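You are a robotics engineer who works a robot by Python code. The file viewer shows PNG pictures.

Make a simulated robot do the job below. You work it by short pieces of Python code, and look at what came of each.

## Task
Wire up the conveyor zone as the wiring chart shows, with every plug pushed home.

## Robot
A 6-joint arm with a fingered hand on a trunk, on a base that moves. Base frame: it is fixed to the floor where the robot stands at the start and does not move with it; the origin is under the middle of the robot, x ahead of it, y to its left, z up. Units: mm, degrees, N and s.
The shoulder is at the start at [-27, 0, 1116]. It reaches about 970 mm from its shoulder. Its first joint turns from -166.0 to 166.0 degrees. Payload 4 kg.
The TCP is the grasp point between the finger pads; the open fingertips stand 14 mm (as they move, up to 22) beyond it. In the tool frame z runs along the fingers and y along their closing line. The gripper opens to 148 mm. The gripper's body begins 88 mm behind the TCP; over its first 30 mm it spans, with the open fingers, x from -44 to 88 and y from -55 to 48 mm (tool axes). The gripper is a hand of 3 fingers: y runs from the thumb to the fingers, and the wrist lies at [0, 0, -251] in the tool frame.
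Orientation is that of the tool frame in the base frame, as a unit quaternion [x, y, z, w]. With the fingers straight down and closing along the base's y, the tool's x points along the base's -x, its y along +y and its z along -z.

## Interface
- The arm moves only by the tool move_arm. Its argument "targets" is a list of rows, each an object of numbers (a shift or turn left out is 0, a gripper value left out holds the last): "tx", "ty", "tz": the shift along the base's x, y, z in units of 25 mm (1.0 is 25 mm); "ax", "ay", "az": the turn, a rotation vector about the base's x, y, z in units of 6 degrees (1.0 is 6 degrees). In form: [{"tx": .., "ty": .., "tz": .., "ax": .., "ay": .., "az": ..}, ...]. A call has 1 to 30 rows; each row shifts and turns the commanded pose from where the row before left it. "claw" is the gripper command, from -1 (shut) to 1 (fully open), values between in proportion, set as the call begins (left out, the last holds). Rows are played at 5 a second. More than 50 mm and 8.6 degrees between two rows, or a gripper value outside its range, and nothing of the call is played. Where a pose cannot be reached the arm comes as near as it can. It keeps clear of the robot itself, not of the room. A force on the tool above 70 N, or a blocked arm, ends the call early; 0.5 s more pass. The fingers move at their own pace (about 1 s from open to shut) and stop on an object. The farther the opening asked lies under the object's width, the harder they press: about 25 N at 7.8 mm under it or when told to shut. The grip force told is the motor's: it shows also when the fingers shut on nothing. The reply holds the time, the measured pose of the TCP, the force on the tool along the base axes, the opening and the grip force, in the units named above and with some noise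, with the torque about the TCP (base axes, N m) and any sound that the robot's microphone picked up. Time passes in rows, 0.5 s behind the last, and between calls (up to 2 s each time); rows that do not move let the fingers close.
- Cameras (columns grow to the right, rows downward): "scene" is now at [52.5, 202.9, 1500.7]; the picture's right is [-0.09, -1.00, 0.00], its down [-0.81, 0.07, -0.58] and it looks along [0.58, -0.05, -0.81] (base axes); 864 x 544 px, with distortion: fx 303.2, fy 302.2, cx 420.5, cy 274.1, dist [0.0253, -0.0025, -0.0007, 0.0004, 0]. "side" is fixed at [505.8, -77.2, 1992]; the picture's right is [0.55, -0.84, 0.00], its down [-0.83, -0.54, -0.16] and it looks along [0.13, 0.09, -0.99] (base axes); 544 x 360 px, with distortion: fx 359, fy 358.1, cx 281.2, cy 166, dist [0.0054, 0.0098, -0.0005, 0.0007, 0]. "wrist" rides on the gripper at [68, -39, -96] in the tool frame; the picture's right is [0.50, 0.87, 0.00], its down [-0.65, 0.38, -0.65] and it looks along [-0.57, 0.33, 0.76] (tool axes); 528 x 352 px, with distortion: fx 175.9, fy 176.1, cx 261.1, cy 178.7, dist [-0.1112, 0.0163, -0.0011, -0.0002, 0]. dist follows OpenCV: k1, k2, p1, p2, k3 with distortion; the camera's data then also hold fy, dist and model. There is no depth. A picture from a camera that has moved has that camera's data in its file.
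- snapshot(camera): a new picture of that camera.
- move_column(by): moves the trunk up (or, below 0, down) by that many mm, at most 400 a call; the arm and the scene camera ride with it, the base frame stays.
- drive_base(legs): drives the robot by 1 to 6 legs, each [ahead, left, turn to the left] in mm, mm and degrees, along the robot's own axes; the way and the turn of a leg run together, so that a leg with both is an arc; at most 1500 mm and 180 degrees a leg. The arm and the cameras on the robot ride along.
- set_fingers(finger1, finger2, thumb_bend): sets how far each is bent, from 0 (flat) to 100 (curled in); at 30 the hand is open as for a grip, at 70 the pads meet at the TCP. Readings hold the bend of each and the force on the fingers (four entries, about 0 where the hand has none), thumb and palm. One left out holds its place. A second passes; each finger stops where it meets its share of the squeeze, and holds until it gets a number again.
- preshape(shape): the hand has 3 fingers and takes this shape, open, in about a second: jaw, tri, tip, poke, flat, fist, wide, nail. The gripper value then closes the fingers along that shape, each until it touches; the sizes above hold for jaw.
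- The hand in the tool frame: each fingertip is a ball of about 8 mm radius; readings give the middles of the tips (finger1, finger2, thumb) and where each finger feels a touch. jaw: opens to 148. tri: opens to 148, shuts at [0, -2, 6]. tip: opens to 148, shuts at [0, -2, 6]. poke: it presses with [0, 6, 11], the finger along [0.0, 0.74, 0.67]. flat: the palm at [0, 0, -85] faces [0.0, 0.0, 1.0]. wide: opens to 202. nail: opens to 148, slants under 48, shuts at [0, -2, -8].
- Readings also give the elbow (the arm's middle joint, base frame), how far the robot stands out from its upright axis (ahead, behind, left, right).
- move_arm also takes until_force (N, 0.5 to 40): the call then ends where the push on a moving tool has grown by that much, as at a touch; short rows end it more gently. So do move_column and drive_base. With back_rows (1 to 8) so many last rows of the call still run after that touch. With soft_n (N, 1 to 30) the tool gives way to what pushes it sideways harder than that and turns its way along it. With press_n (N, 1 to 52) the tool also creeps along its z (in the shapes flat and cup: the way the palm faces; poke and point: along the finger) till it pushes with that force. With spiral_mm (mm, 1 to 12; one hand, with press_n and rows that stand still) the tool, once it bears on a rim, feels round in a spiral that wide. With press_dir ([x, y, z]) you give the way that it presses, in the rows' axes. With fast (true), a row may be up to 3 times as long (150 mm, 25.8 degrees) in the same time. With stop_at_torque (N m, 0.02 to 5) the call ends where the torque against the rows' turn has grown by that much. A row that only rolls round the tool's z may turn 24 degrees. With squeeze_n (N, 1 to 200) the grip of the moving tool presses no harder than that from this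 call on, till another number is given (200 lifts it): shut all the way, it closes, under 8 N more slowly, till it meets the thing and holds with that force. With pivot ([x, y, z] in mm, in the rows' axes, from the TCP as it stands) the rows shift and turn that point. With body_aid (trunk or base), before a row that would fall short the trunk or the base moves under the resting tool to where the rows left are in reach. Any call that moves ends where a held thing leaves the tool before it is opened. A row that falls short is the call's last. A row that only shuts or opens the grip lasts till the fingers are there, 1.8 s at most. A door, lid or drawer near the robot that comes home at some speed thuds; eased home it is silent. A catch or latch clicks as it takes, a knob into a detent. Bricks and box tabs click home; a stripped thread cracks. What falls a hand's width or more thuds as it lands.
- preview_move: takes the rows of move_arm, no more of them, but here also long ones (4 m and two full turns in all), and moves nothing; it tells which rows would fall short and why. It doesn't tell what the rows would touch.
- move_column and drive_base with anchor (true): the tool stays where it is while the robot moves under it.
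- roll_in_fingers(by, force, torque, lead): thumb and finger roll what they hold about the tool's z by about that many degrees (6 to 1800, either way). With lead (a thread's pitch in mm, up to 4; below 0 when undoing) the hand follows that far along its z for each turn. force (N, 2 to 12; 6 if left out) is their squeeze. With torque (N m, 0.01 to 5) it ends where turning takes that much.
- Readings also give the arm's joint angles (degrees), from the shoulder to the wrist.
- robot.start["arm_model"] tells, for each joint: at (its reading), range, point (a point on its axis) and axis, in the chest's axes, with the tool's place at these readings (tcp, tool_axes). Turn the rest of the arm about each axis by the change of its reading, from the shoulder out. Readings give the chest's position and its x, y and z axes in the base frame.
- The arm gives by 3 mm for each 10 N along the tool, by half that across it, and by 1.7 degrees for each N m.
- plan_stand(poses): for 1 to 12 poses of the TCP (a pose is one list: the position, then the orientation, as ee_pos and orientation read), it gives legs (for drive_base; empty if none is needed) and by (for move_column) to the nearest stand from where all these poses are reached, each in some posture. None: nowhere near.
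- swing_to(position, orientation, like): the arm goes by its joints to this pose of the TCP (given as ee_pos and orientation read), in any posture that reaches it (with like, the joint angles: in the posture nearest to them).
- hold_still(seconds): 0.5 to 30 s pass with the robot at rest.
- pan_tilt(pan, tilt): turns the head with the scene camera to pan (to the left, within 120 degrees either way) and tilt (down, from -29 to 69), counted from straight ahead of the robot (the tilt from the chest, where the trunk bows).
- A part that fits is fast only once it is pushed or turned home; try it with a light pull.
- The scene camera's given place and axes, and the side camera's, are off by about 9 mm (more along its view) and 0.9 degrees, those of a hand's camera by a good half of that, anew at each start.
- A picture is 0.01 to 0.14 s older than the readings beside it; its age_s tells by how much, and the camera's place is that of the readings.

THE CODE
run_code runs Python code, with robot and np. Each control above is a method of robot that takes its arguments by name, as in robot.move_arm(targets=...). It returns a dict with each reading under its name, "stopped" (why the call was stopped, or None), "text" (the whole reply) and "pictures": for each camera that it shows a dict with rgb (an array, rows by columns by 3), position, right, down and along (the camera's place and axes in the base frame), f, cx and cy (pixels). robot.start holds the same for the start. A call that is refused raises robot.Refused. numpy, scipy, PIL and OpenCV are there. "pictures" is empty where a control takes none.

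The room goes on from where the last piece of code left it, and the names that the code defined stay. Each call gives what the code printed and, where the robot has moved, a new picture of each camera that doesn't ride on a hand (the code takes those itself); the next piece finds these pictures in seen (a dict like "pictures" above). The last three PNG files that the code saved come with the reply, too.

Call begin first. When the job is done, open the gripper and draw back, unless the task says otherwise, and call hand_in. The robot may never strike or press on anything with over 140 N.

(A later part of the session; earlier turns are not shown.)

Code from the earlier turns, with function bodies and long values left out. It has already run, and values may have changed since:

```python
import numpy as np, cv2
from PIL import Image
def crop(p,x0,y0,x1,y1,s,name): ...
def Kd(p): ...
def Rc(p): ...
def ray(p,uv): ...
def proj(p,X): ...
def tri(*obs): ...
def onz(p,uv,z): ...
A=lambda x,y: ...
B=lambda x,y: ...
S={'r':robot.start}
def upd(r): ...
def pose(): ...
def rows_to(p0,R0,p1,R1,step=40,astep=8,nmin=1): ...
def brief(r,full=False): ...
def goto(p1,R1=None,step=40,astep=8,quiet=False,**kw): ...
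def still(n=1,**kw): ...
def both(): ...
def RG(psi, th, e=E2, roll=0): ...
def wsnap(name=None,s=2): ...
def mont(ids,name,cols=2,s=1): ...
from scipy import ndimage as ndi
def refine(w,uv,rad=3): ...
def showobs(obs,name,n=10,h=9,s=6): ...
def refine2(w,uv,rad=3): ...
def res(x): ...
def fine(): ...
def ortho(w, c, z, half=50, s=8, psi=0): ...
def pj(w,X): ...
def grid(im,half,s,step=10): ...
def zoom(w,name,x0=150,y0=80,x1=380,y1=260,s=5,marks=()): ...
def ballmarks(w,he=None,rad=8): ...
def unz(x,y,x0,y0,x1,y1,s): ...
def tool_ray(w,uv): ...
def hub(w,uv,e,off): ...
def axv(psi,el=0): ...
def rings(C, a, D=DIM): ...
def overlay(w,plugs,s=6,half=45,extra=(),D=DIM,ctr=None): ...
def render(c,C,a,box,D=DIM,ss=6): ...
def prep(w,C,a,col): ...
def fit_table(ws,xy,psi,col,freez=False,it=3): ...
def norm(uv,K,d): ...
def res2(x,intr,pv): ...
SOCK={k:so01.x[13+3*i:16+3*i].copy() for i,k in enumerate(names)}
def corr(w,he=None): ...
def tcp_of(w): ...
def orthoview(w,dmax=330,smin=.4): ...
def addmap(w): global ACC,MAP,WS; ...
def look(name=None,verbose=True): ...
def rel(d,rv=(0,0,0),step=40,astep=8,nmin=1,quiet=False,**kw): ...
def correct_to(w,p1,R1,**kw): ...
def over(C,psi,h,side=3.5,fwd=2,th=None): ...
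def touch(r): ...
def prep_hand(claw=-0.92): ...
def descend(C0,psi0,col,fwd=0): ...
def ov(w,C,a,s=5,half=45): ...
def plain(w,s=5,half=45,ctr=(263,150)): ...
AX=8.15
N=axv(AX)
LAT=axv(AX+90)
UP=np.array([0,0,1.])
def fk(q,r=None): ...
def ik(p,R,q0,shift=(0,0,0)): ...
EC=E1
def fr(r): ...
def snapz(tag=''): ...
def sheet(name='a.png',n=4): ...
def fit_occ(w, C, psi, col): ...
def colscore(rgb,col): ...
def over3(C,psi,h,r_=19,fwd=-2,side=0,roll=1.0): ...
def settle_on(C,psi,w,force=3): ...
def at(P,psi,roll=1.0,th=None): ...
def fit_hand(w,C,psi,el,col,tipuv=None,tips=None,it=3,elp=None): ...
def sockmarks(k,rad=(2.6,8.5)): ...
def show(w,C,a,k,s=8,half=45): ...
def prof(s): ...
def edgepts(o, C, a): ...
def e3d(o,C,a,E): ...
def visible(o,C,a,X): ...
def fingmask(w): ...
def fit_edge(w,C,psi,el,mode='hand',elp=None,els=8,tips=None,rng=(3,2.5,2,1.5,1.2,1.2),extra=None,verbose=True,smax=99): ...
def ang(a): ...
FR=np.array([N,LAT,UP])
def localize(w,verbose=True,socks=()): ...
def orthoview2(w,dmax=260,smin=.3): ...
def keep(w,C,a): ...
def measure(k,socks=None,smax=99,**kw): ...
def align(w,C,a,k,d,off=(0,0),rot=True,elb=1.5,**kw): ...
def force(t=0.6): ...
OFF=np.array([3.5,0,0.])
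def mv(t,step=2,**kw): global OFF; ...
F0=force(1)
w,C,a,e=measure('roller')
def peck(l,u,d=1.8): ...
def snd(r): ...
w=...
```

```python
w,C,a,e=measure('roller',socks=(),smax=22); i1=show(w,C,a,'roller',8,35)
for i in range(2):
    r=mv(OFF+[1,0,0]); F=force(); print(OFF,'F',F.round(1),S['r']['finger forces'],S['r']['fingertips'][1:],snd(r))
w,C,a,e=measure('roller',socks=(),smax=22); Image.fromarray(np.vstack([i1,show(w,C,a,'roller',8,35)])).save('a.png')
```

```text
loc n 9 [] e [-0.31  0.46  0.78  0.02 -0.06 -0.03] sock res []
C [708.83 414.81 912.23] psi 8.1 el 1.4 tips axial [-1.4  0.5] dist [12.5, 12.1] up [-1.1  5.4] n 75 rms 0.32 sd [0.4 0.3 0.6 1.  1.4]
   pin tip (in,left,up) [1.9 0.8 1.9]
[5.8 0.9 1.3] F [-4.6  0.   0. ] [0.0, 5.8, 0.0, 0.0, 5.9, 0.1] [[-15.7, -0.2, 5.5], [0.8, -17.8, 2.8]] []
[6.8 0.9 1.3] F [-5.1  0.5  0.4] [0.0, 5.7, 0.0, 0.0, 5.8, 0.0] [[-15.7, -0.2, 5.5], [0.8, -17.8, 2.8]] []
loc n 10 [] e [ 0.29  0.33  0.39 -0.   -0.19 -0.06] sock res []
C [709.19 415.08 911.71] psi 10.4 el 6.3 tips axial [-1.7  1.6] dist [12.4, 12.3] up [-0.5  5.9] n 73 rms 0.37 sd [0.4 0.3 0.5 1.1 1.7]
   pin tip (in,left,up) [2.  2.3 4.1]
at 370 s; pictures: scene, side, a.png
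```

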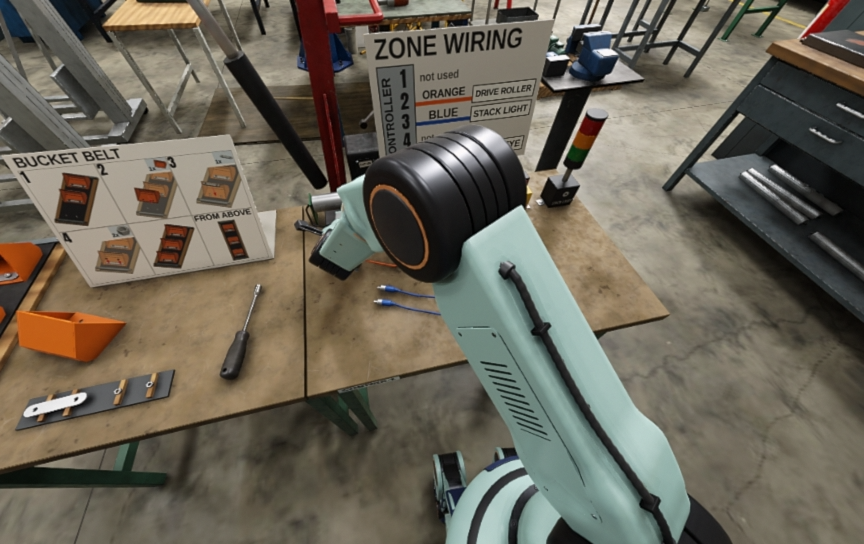

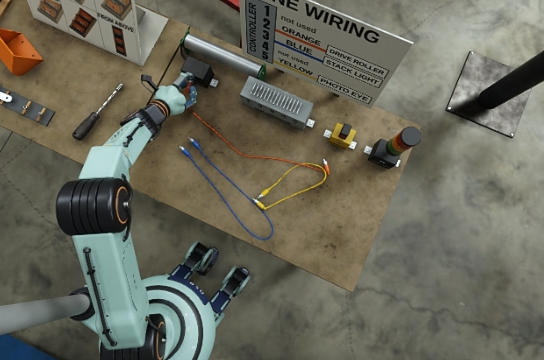

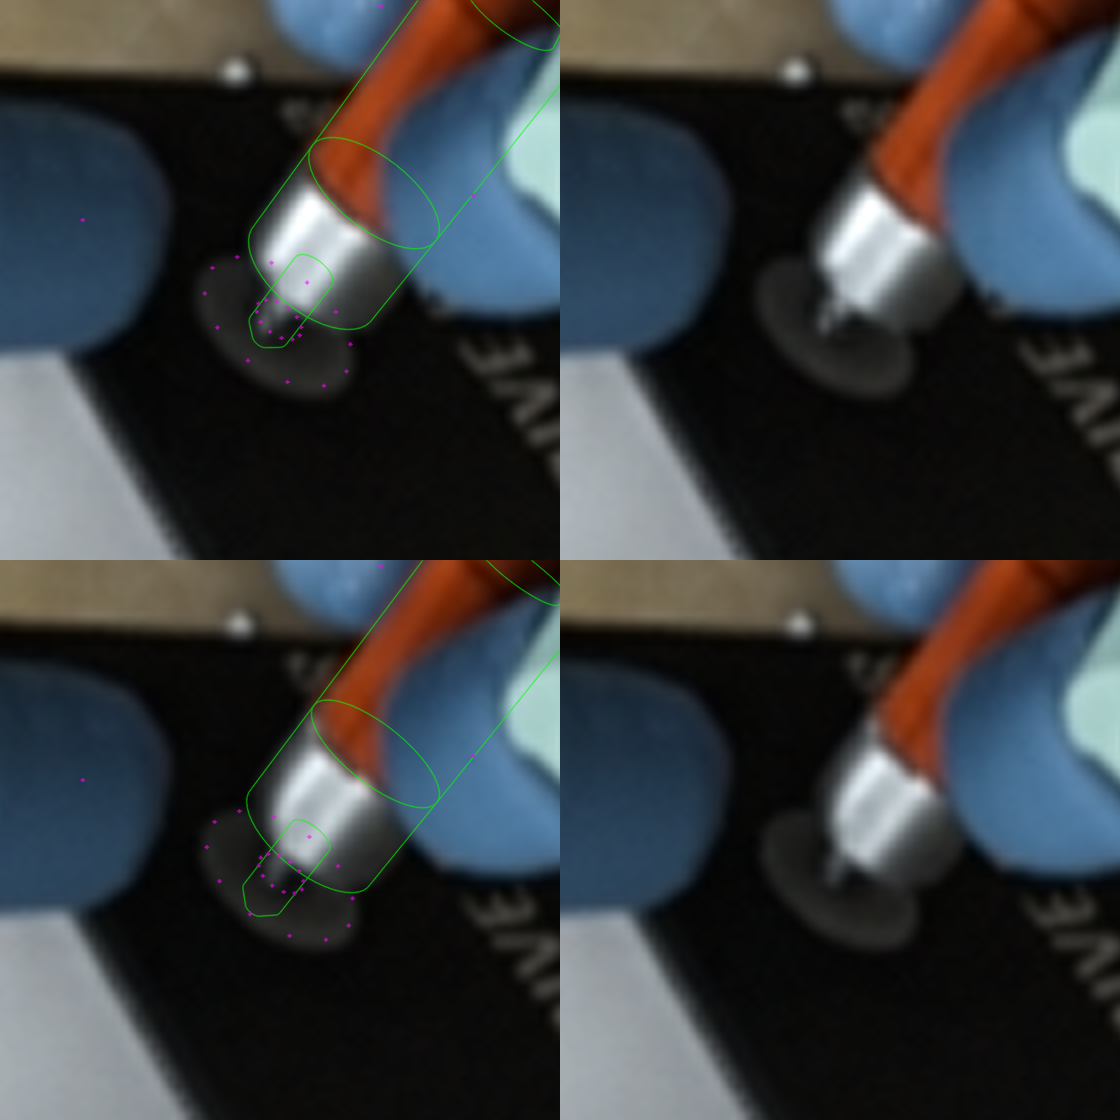

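```python
ims=[]
def snapz(tag='',s=5,half=40):
    w=wsnap(); im=plain(w,s,half,(265.,152.)); cv2.putText(im,tag,(5,20),0,.6,(0,255,0),2); ims.append(im); return w
for i in range(4):
    r=mv(OFF+[1.2,0,0]); F=force(.5); w=snapz('%.1f'%OFF[0]); print(OFF,'F',F.round(1),S['r']['finger forces'],S['r']['fingertips'][1:],snd(r),r['stopped'])
    if F[0]<-9 or r['stopped']: break
sheet()
```

```text
[8.  0.9 1.3] F [-1.9  0.8  0.5] [0.1, 0.0, 0.0, 0.1, 4.3, 0.1] [[-11.9, 7.0, 5.2], [-0.9, -10.9, 6.4]] [] None
[9.2 0.9 1.3] F [-6.3  3.2  2.3] [0.0, 0.0, 0.1, 0.1, 7.4, 0.0] [[-11.9, 7.0, 5.2], [-0.6, -10.5, 7.3]] [] None
[10.4  0.9  1.3] F [-7.5  3.2  1.9] [0.0, 0.0, 0.1, 0.0, 8.3, 0.0] [[-11.9, 7.0, 5.2], [-0.6, -10.5, 7.3]] [] None
[11.6  0.9  1.3] F [-5.9  2.5  3.2] [5.6, 0.1, 0.0, 0.0, 3.8, 0.1] [[-11.9, 7.0, 5.2], [-0.6, -10.5, 7.3]] [] None
at 376 s; pictures: scene, side, a.png
```

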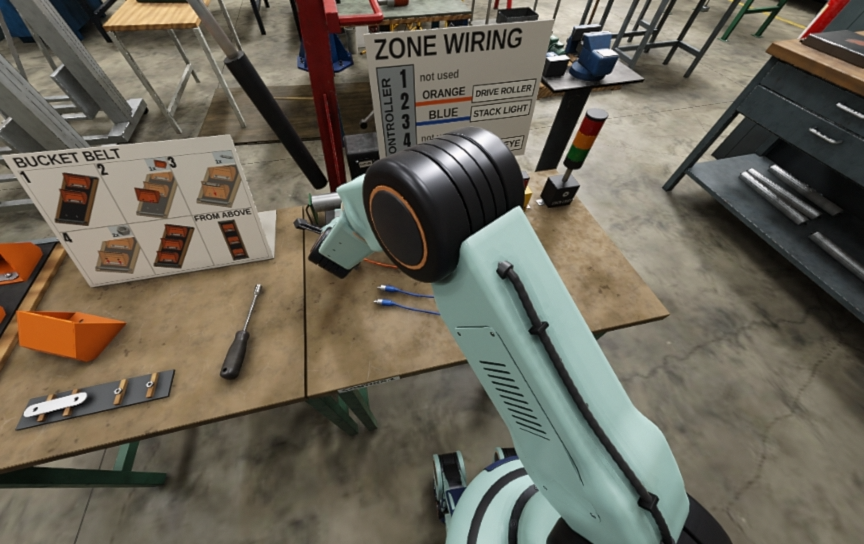

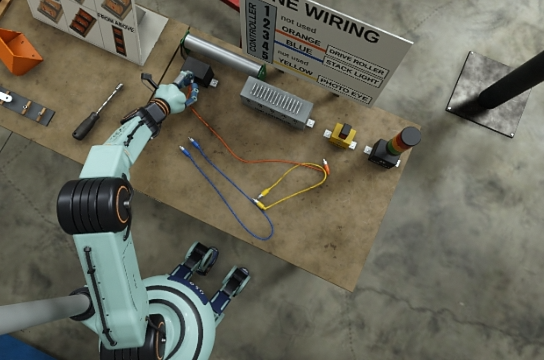

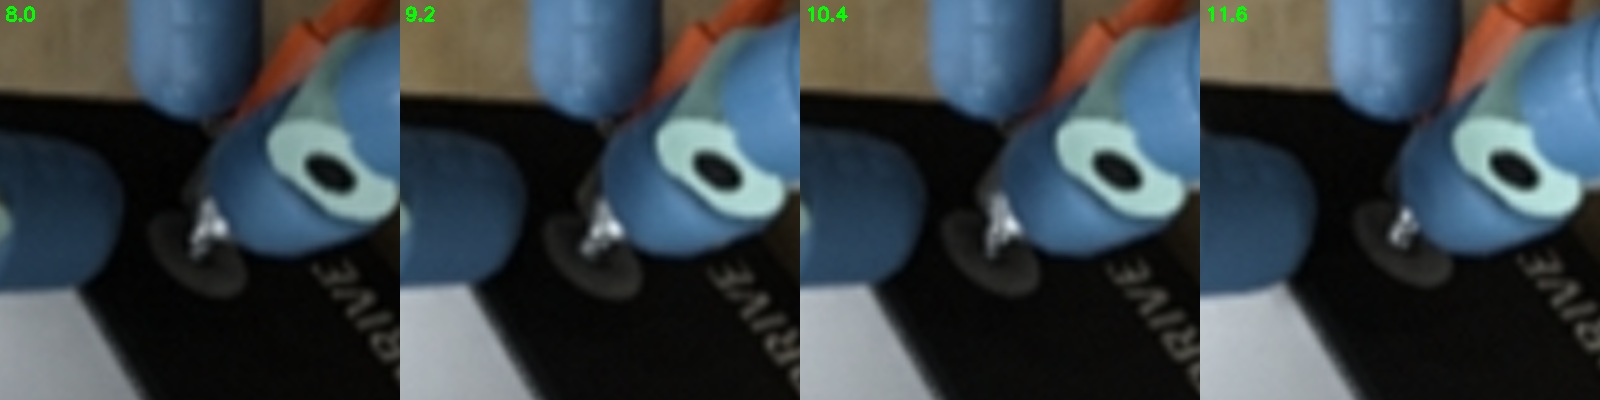

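```python
r=upd(robot.set_fingers(finger2=60,thumb_bend=60)); fr(r)
ims=[];snapz('open',7,50)
r=mv(OFF+[-8,0,3],step=3); fr(r); snapz('back',7,50); sheet(n=2)
w=look('w.png')
```

```text
377.8 F [-5.4, -0.3, -0.1] ff [5.1, 0.0, 0.0] [[18.6, 11.5, 4.5], [-23.3, 12.7, 5.2], [0.0, -28.6, 7.7]] None
379.4 F [-0.1, 0.0, 0.1] ff [0.1, 0.1, 0.0] [[20.0, 14.6, 5.2], [-23.3, 12.7, 5.2], [0.0, -28.6, 7.7]] None
loc n 13 [] e [ 0.53  0.09 -0.52 -0.01 -0.14  0.01] sock res []
at 380 s; pictures: scene, side, a.png, w.png
```

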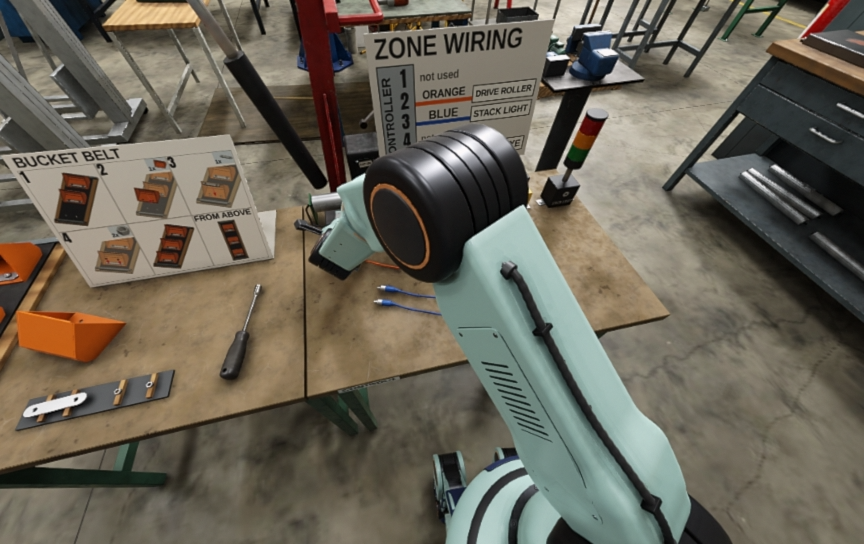

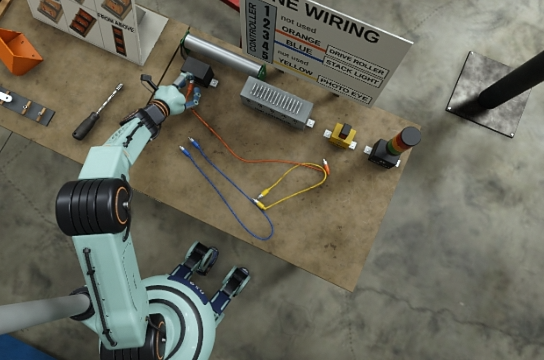

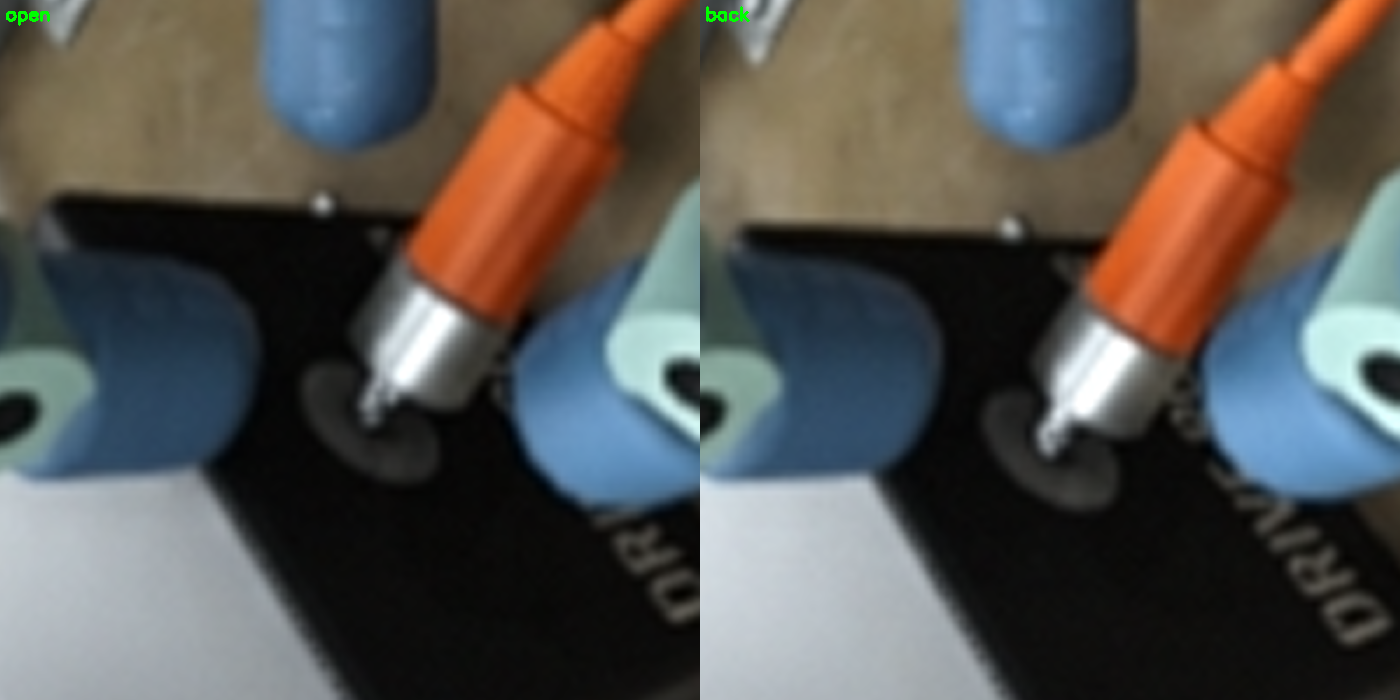

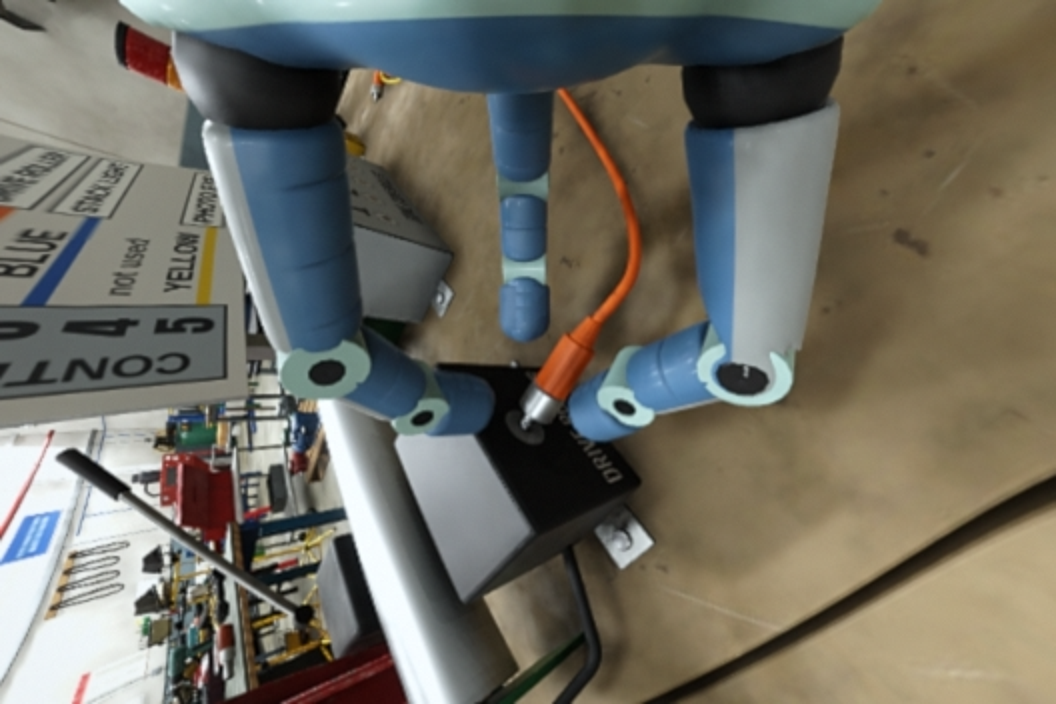

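```python
def fit_sock(w,k,depth=2,verbose=True):
    ex=lambda C,a:(FR[1:]@(C+a*((SOCK[k]-C)@N/(a@N))-SOCK[k]))/.5
    C,a=fit_edge(w,SOCK[k]-N*(32-depth),AX,0,'free',els=15,extra=ex,verbose=False,smax=23,rng=(4,3,2.5,2,1.5,1.2))
    d=(C+a*32-SOCK[k])@N
    if verbose: print(k,'pin depth %.1f'%d,'psi %.1f el %.1f'%ang(a))
    return C,a,d
C,a,d=fit_sock(w,'roller'); Image.fromarray(show(w,C,a,'roller',7,50)).save('a.png')
def chuck_pose(k,s,th=74,roll=0,psi=AX):
    # s: distance of the grip plane from the socket face
    R=RG(psi,th,EC,roll); return SOCK[k]-N*s-R.apply([0,0,5.]),R
print(robot.preview_move(targets=rows_to(*pose(),*chuck_pose('roller',45)))['text'])
```

```text
roller pin depth 2.5 psi 16.1 el 7.4
every row is in reach
fingertips at the last pose, as now bent (base frame): [[700.0, 413.0, 931.0], [694.0, 388.0, 898.0], [688.0, 434.0, 898.0]]
at 380 s; pictures: scene, side, a.png
```

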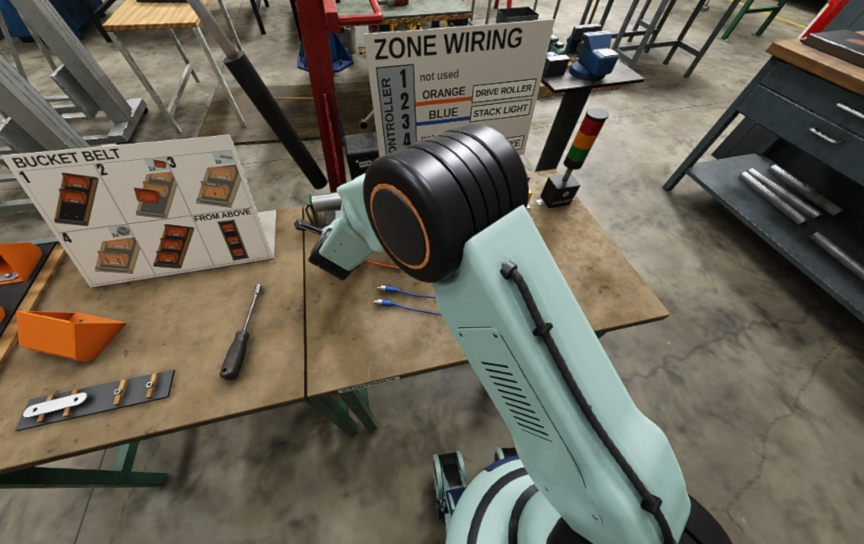

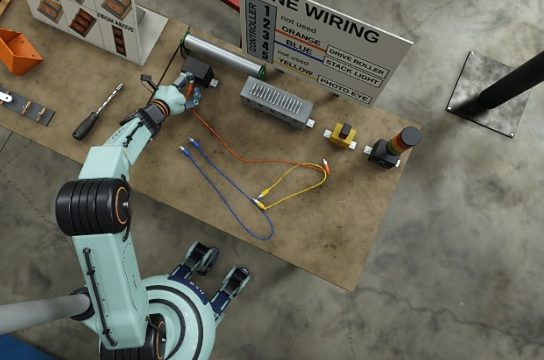

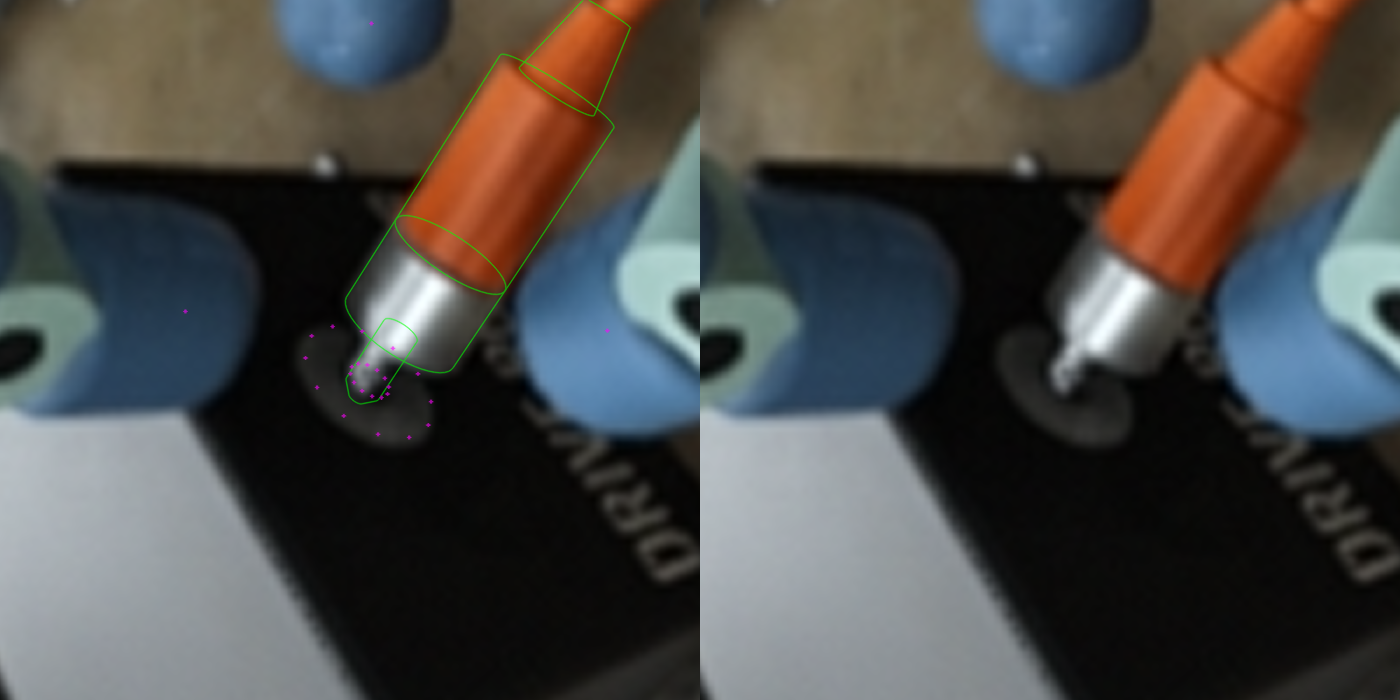

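```python
r=still(1,claw=-0.45)
pt,Rt=chuck_pose('roller',44); pt=pt-LAT*3-UP*3
r=correct_to(w,pt,Rt,step=4,astep=3,until_force=3); brief(r,True)
w=look('w.png'); C,a,d=fit_sock(w,'roller'); Image.fromarray(show(w,C,a,'roller',7,50)).save('a.png')
p,R=tcp_of(w); print(FR@(C-a*15-SOCK['roller']),FR@(p+R.apply([0,0,5])-SOCK['roller']))
```

```text
t 383.1 pos [687.3, 407.7, 909.1] q [0.756, 0.261, 0.59, 0.115] F [1.6, 0.4, 0.0] T [-0.04, -0.02, -0.04] w 41.0 gf 0.2 stop None
t 383.1 pos [687.3, 407.7, 909.1] q [0.756, 0.261, 0.59, 0.115] F [1.6, 0.4, 0.0] T [-0.04, -0.02, -0.04] w 41.0 gf 0.2 stop None
   bend [59.0, 59.0, 58.0] ff [0.0, 0.0, 0.1, 0.0, 0.0, 0.0] tips [[25.2, 14.7, 6.6], [-24.5, 14.4, 6.2], [0.0, -29.2, 5.8]] J [-40.1, 49.7, 0.0, 106.1, 37.0, -61.9, 44.5]
loc n 2 [] e [ 0.05 -0.09  1.22 -0.04 -0.08  0.06] sock res []
roller pin depth -4.3 psi 6.1 el -1.5
[-51.26   2.09   1.58] [-45.12  -3.36  -3.35]
at 384 s; pictures: scene, side, w.png, a.png
```

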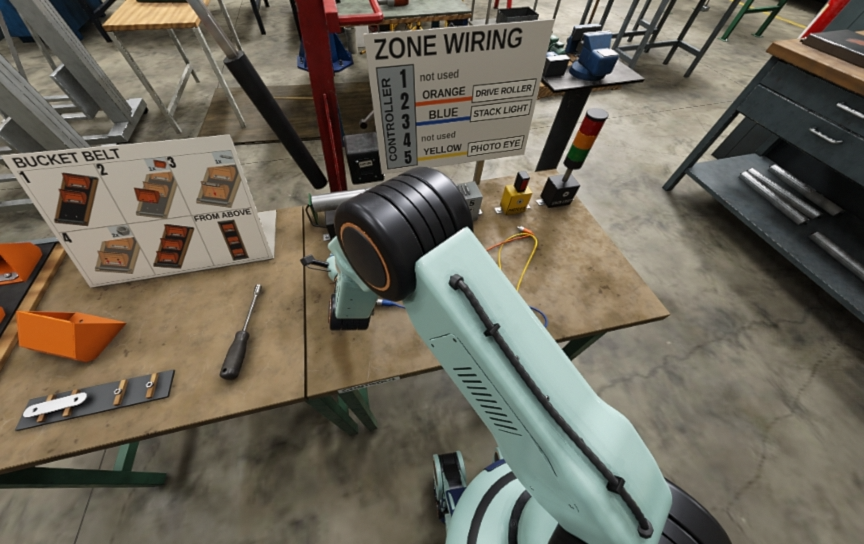

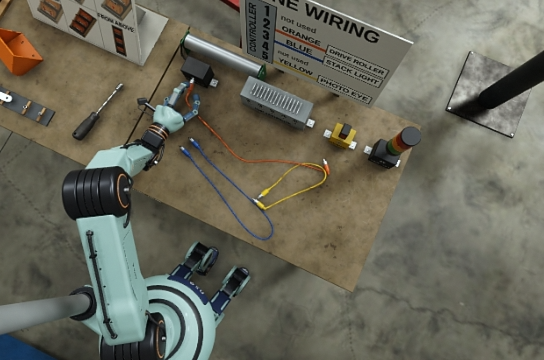

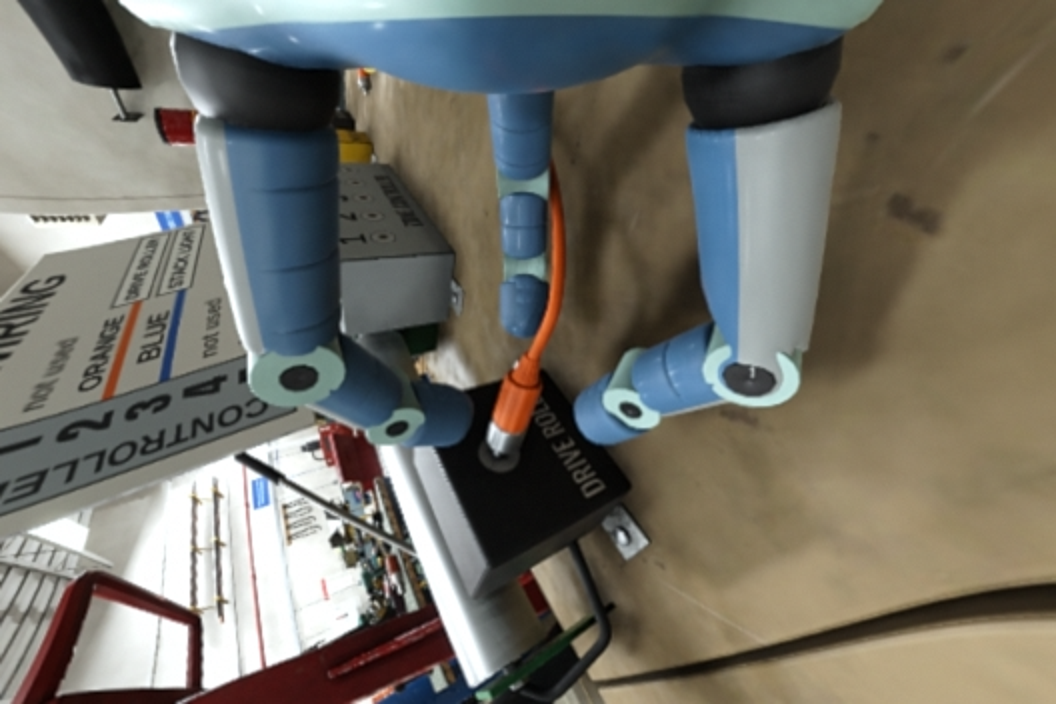

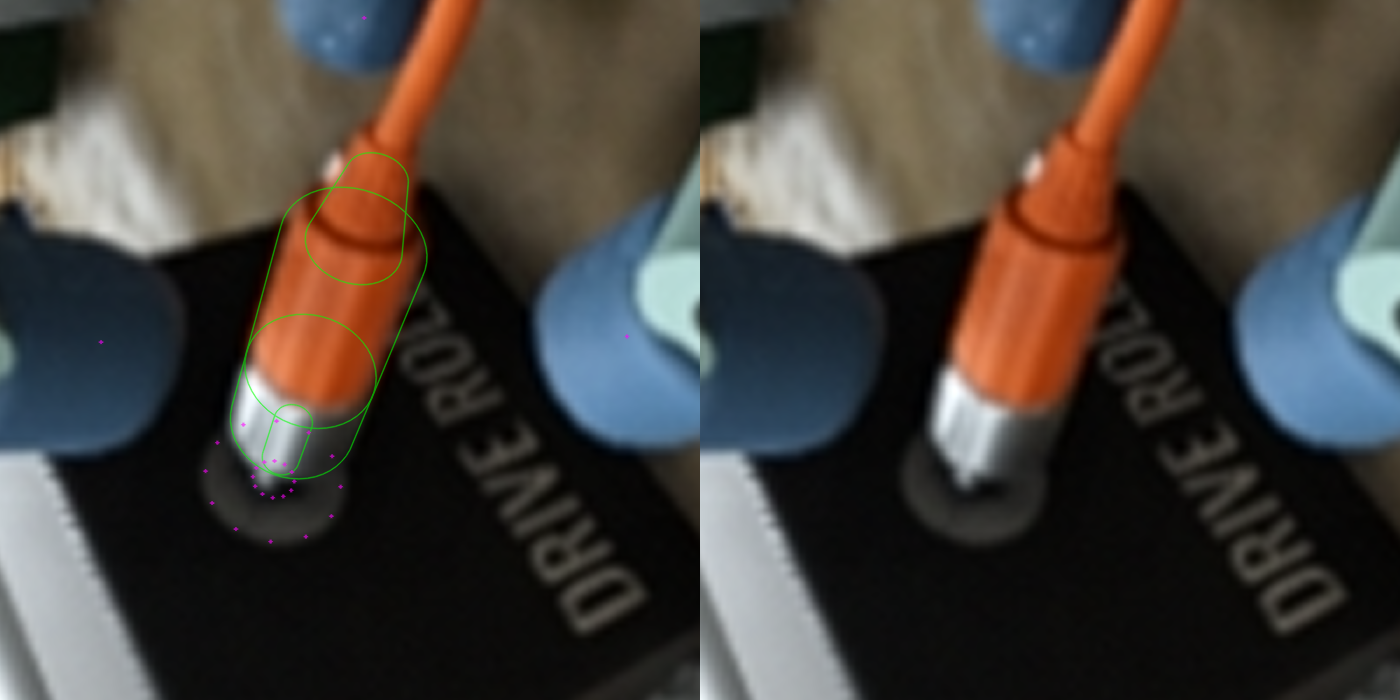

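```python
def fit_sock(w,k,starts=((2,0,0),(2,8,7),(2,-8,7),(2,0,9),(6,0,3),(9,0,0)),verbose=True):
    ex=lambda C,a:(FR[1:]@(C+a*((SOCK[k]-C)@N/(a@N))-SOCK[k]))/.5
    best=None; c=corr(w); img=np.sqrt(w['rgb'].astype(np.float32)+2); fing=fingmask(w)
    for dep,dy,el in starts:
        a=axv(AX+dy,el); C,a=fit_edge(w,SOCK[k]-a*(32-dep),AX+dy,el,'free',elp=0,els=15,extra=ex,verbose=False,smax=23,rng=(3,2,1.5,1.2))
        sc=edgescore(c,img,fing,C,a)
        if best is None or sc>best[0]: best=(sc,C,a)
    sc,C,a=best; d=(C+a*32-SOCK[k])@N
    if verbose: print(k,'pin depth %.1f'%d,'psi %.1f el %.1f'%ang(a),'score %.2f'%sc)
    return C,a,d
def edgescore(c,img,fing,C,a):
    o=c['position'];E=edgepts(o,C,a);X=e3d(o,C,a,E[:,:3]);U=pj(c,X);t=pj(c,e3d(o,C,a,E[:,3:]))-U;t/=np.linalg.norm(t,axis=1)[:,None]+1e-12;n=np.c_[-t[:,1],t[:,0]]
    k=visible(o,C,a,X)&(ndi.map_coordinates(fing.astype(float),U.T[::-1],order=1)<.1)&(E[:,0]<23);U,n=U[k],n[k]
    smp=lambda Q:np.stack([ndi.map_coordinates(img[...,ch],Q.T[::-1],order=3,mode='nearest') for ch in range(3)],-1)
    g=smp(U+.6*n)-smp(U-.6*n); gm=g.mean(-1,keepdims=True); return np.minimum(np.sqrt(gm[...,0]**2+2*((g-gm)**2).sum(-1)),3).mean()
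C,a,d=fit_sock(w,'roller'); i1=show(w,C,a,'roller',6,50)
G=C-a*16.5; print(FR@(G-SOCK['roller']))
p,R=tcp_of(w); r=rel(G-(p+R.apply([0,0,5])),step=2,quiet=True,claw=-0.6)
r=still(5,claw=-1,squeeze_n=200); brief(r,True); print(touch(r))
w=look(); Image.fromarray(np.vstack([i1,show(w,C,a,'roller',6,50)])).save('a.png'); fr(S['r'])
```

```text
roller pin depth 1.4 psi 17.2 el 9.3 score 2.43
[-45.88  -7.05  -7.32]
t 387.2 pos [689.8, 403.5, 905.5] q [0.756, 0.261, 0.59, 0.115] F [-0.8, 0.2, 0.0] T [0.01, 0.01, 0.01] w 0.0 gf 19.3 stop stopped in row 5: the held thing left the tool; the commanded pose is now the measured one
   bend [70.0, 69.0, 70.0] ff [0.0, 0.0, 0.1, 0.0, 0.1, 0.1] tips [[5.3, 3.8, 7.2], [-8.0, 4.4, 7.0], [0.6, -8.2, 7.6]] J [-39.7, 50.1, 0.0, 106.4, 36.3, -62.4, 45.0]
[]
loc n 1 [] e [ 0.08  0.07 -0.19  0.03 -0.01  0.03] sock res []
387.7 F [-0.1, 0.2, 0.4] ff [0.1, 0.1, 0.0] [[3.9, 3.1, 5.8], [-5.5, 1.9, 5.7], [0.2, -5.9, 6.4]] None
at 388 s; pictures: scene, side, a.png
```

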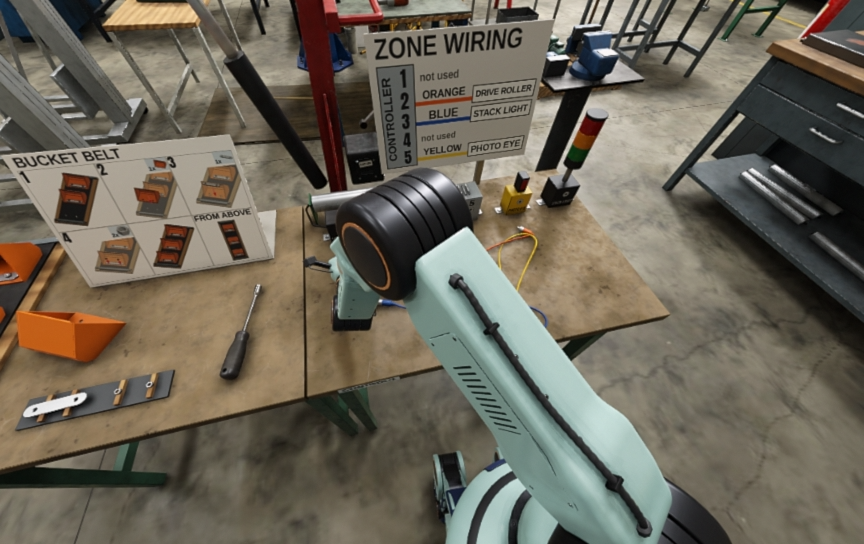

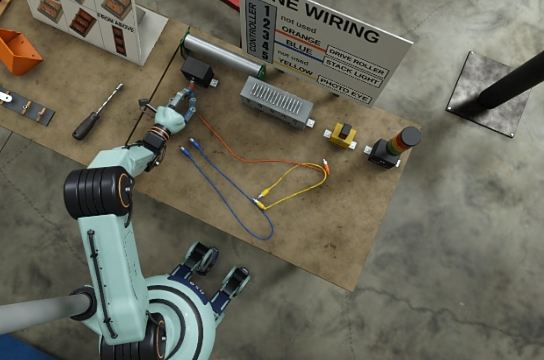

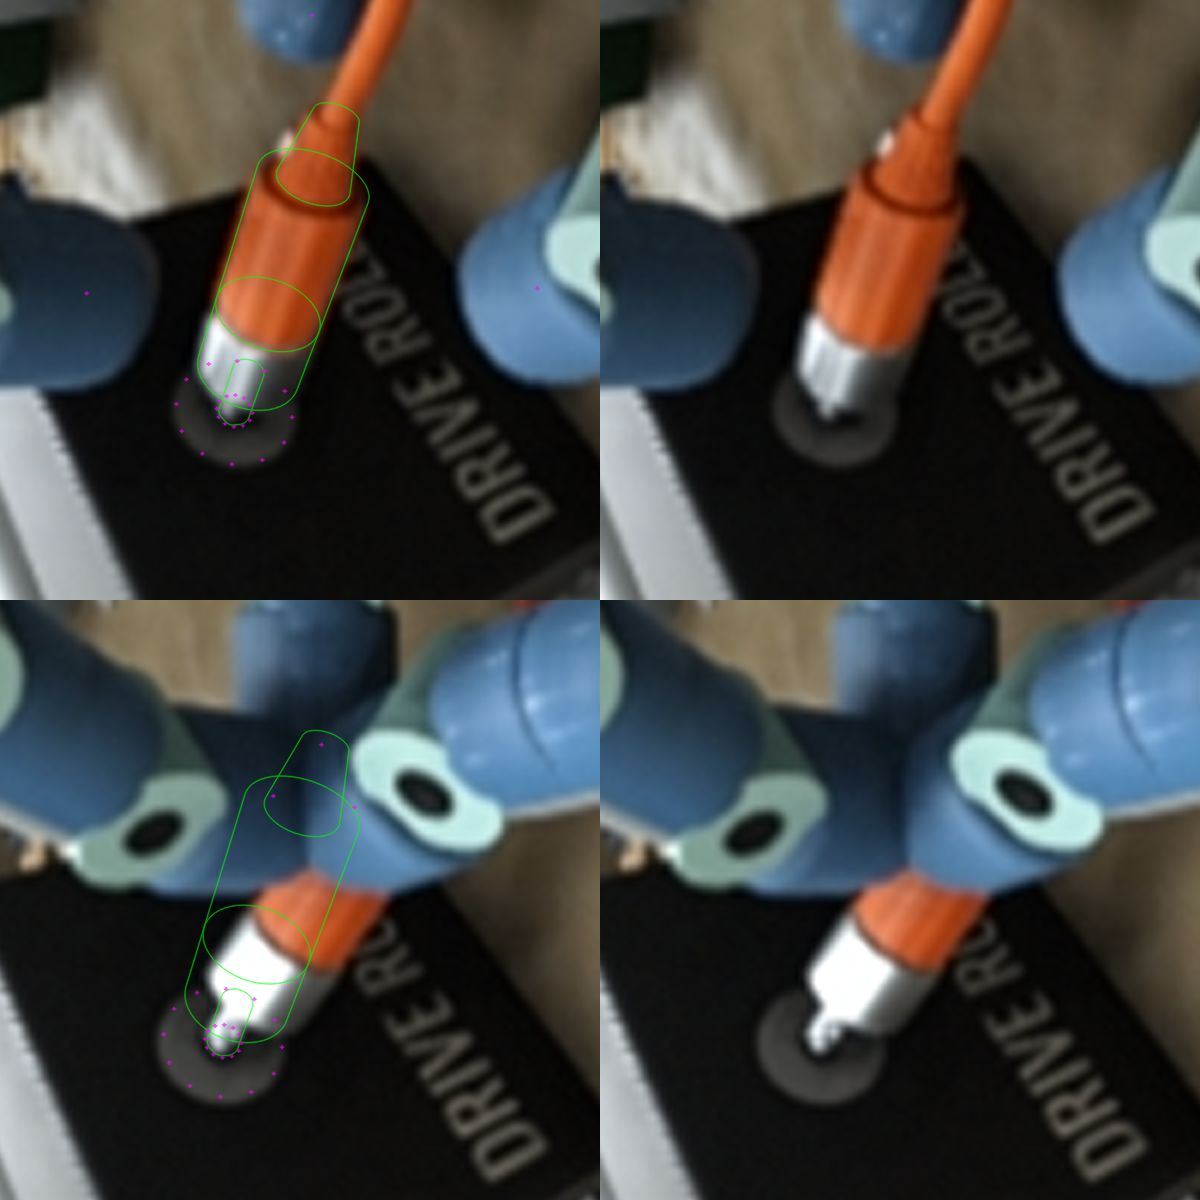

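```python
r=rel(UP*3-N*2,quiet=True); r=still(3,claw=-0.45)
w=look('w.png'); C,a,d=fit_sock(w,'roller',((1,8,10),(1,8,20),(1,0,20),(1,0,28),(1,10,28))); Image.fromarray(show(w,C,a,'roller',7,50)).save('a.png'); fr(S['r'])
```

```text
loc n 0 [] e [-0.15  0.26 -0.19  0.    0.    0.  ] sock res []
roller pin depth -0.8 psi 18.4 el 29.2 score 2.49
390.4 F [0.8, -0.3, -0.1] ff [0.0, 0.0, 0.0] [[25.0, 13.8, 5.7], [-24.2, 13.6, 6.2], [-0.7, -27.7, 5.9]] None
at 390 s; pictures: scene, side, w.png, a.png
```

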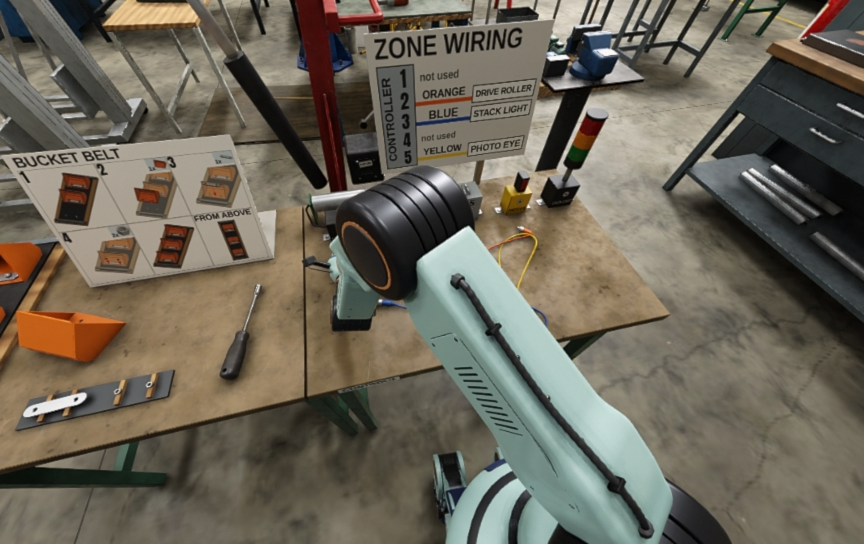

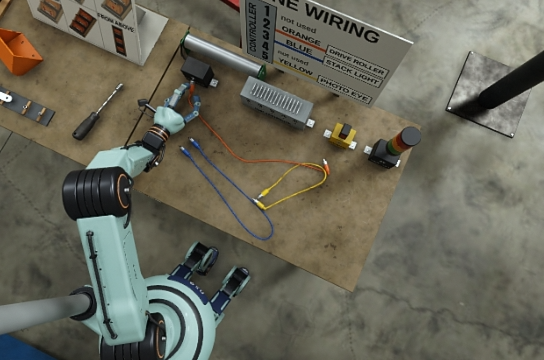

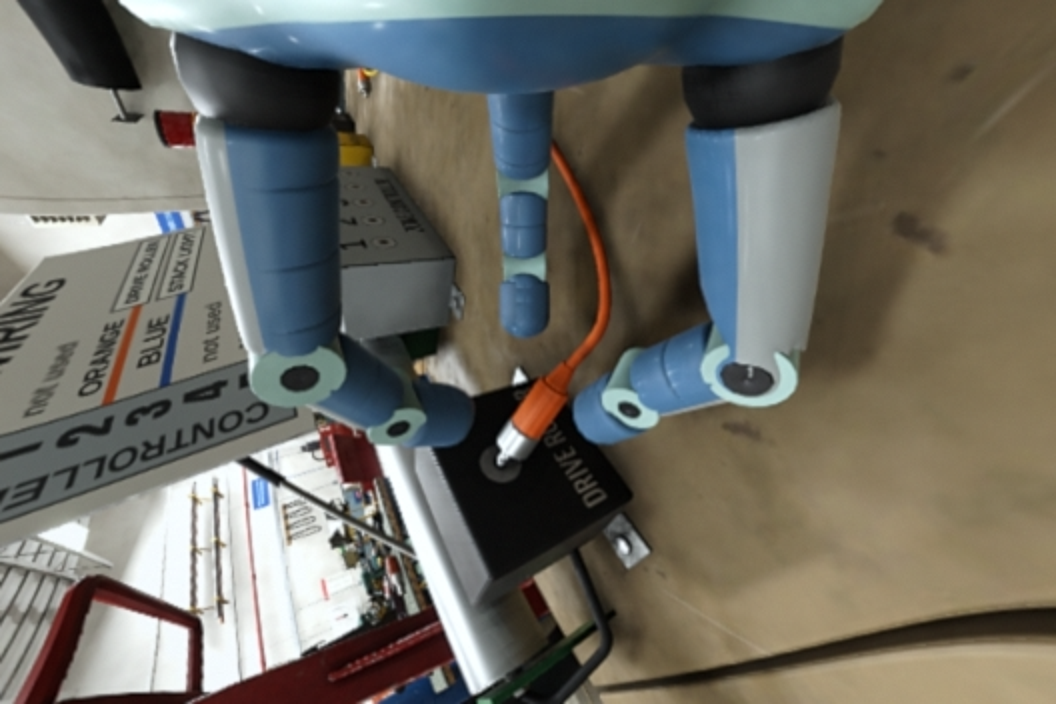

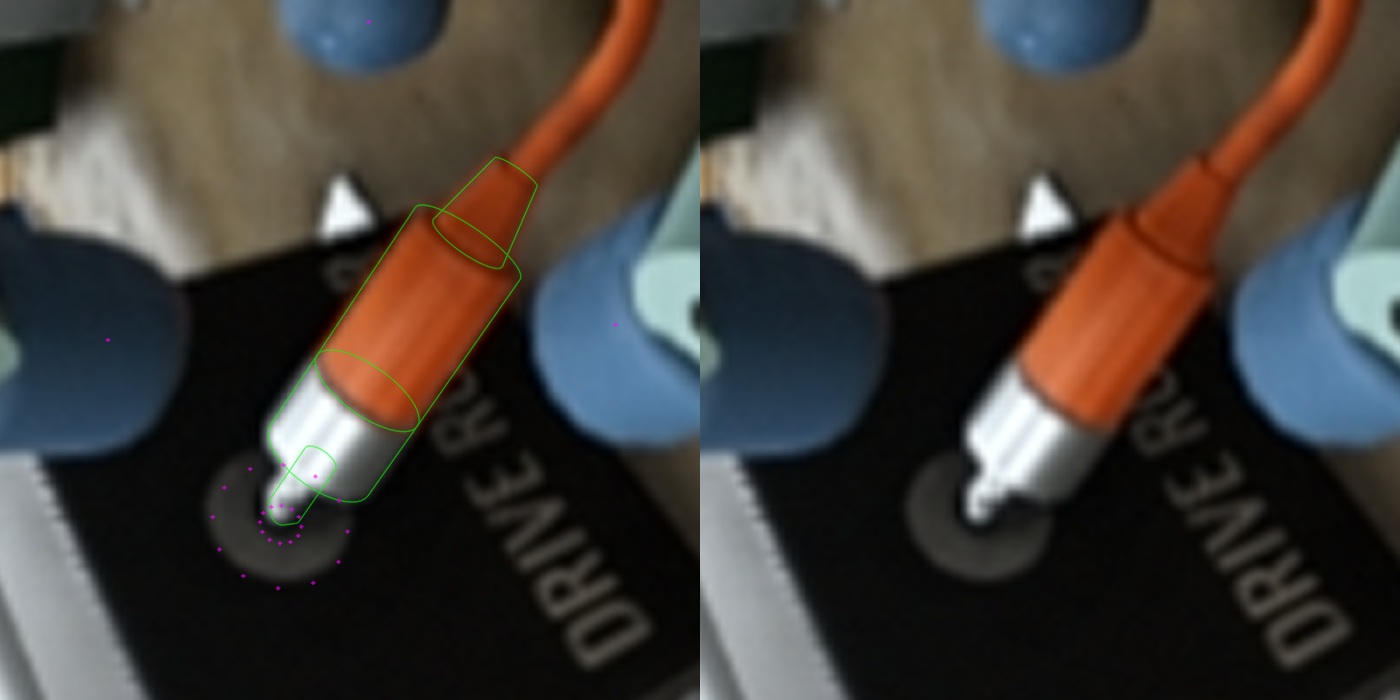

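```python
def ab_pose(k,pos,r_,th,psi=AX,roll=0):
    R=RG(psi,th,EC,roll); return SOCK[k]+np.array(pos)@FR-R.apply(-EC*r_/2+np.array([0,0,6.])),R
print(FR@(C-SOCK['roller']))
r=correct_to(w,*ab_pose('roller',[-34,-5.5,-14],28,65,AX+6),step=3,astep=2,quiet=True); fr(r)
r=upd(robot.set_fingers(finger1=58,finger2=62.5,thumb_bend=62.5)); fr(r)
w=look(); C,a,d=fit_sock(w,'roller',((0,10,29),(1,0,28))); i1=show(w,C,a,'roller',6,50); print(FR@(C-SOCK['roller']))
r=correct_to(w,*ab_pose('roller',[-30,-5.3,-29],12.5,65,AX+6),step=3,astep=2,quiet=True); fr(r)
w=look('w.png'); C,a,d=fit_sock(w,'roller',((0,10,29),(1,0,28))); Image.fromarray(np.vstack([i1,show(w,C,a,'roller',6,50)])).save('a.png'); print(FR@(C-SOCK['roller']))
p,R=tcp_of(w); print((p+R.apply(w['tips'])-SOCK['roller'])@FR.T)
```

```text
[-28.29  -5.37 -15.37]
392.0 F [0.0, -0.6, -0.5] ff [0.0, 0.1, 0.0] [[25.0, 13.8, 5.7], [-24.2, 13.6, 6.2], [-0.7, -27.7, 5.9]] None
392.9 F [0.2, -0.4, 0.0] ff [0.0, 0.1, 0.1] [[27.6, 16.4, 5.9], [-20.0, 11.5, 5.9], [0.2, -23.3, 6.4]] None
loc n 3 [] e [ 0.49  0.38 -0.58  0.06 -0.06 -0.01] sock res []
roller pin depth 0.4 psi 16.8 el 27.4 score 2.12
[-27.7   -3.82 -14.17]
395.3 F [-0.1, 0.7, 0.9] ff [0.5, 0.1, 0.0] [[27.6, 16.4, 5.9], [-20.0, 11.5, 5.9], [0.2, -23.3, 6.4]] None
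loc n 33 [] e [ 0.35 -0.55 -0.55  0.01 -0.05  0.05] sock res []
roller pin depth -0.5 psi 18.1 el 32.7 score 2.21
[-26.98  -4.24 -17.31]
[[-13.66  -4.41   6.48]
 [-29.83 -25.72 -33.19]
 [-33.67  14.33 -33.21]]
at 396 s; pictures: scene, side, w.png, a.png
```

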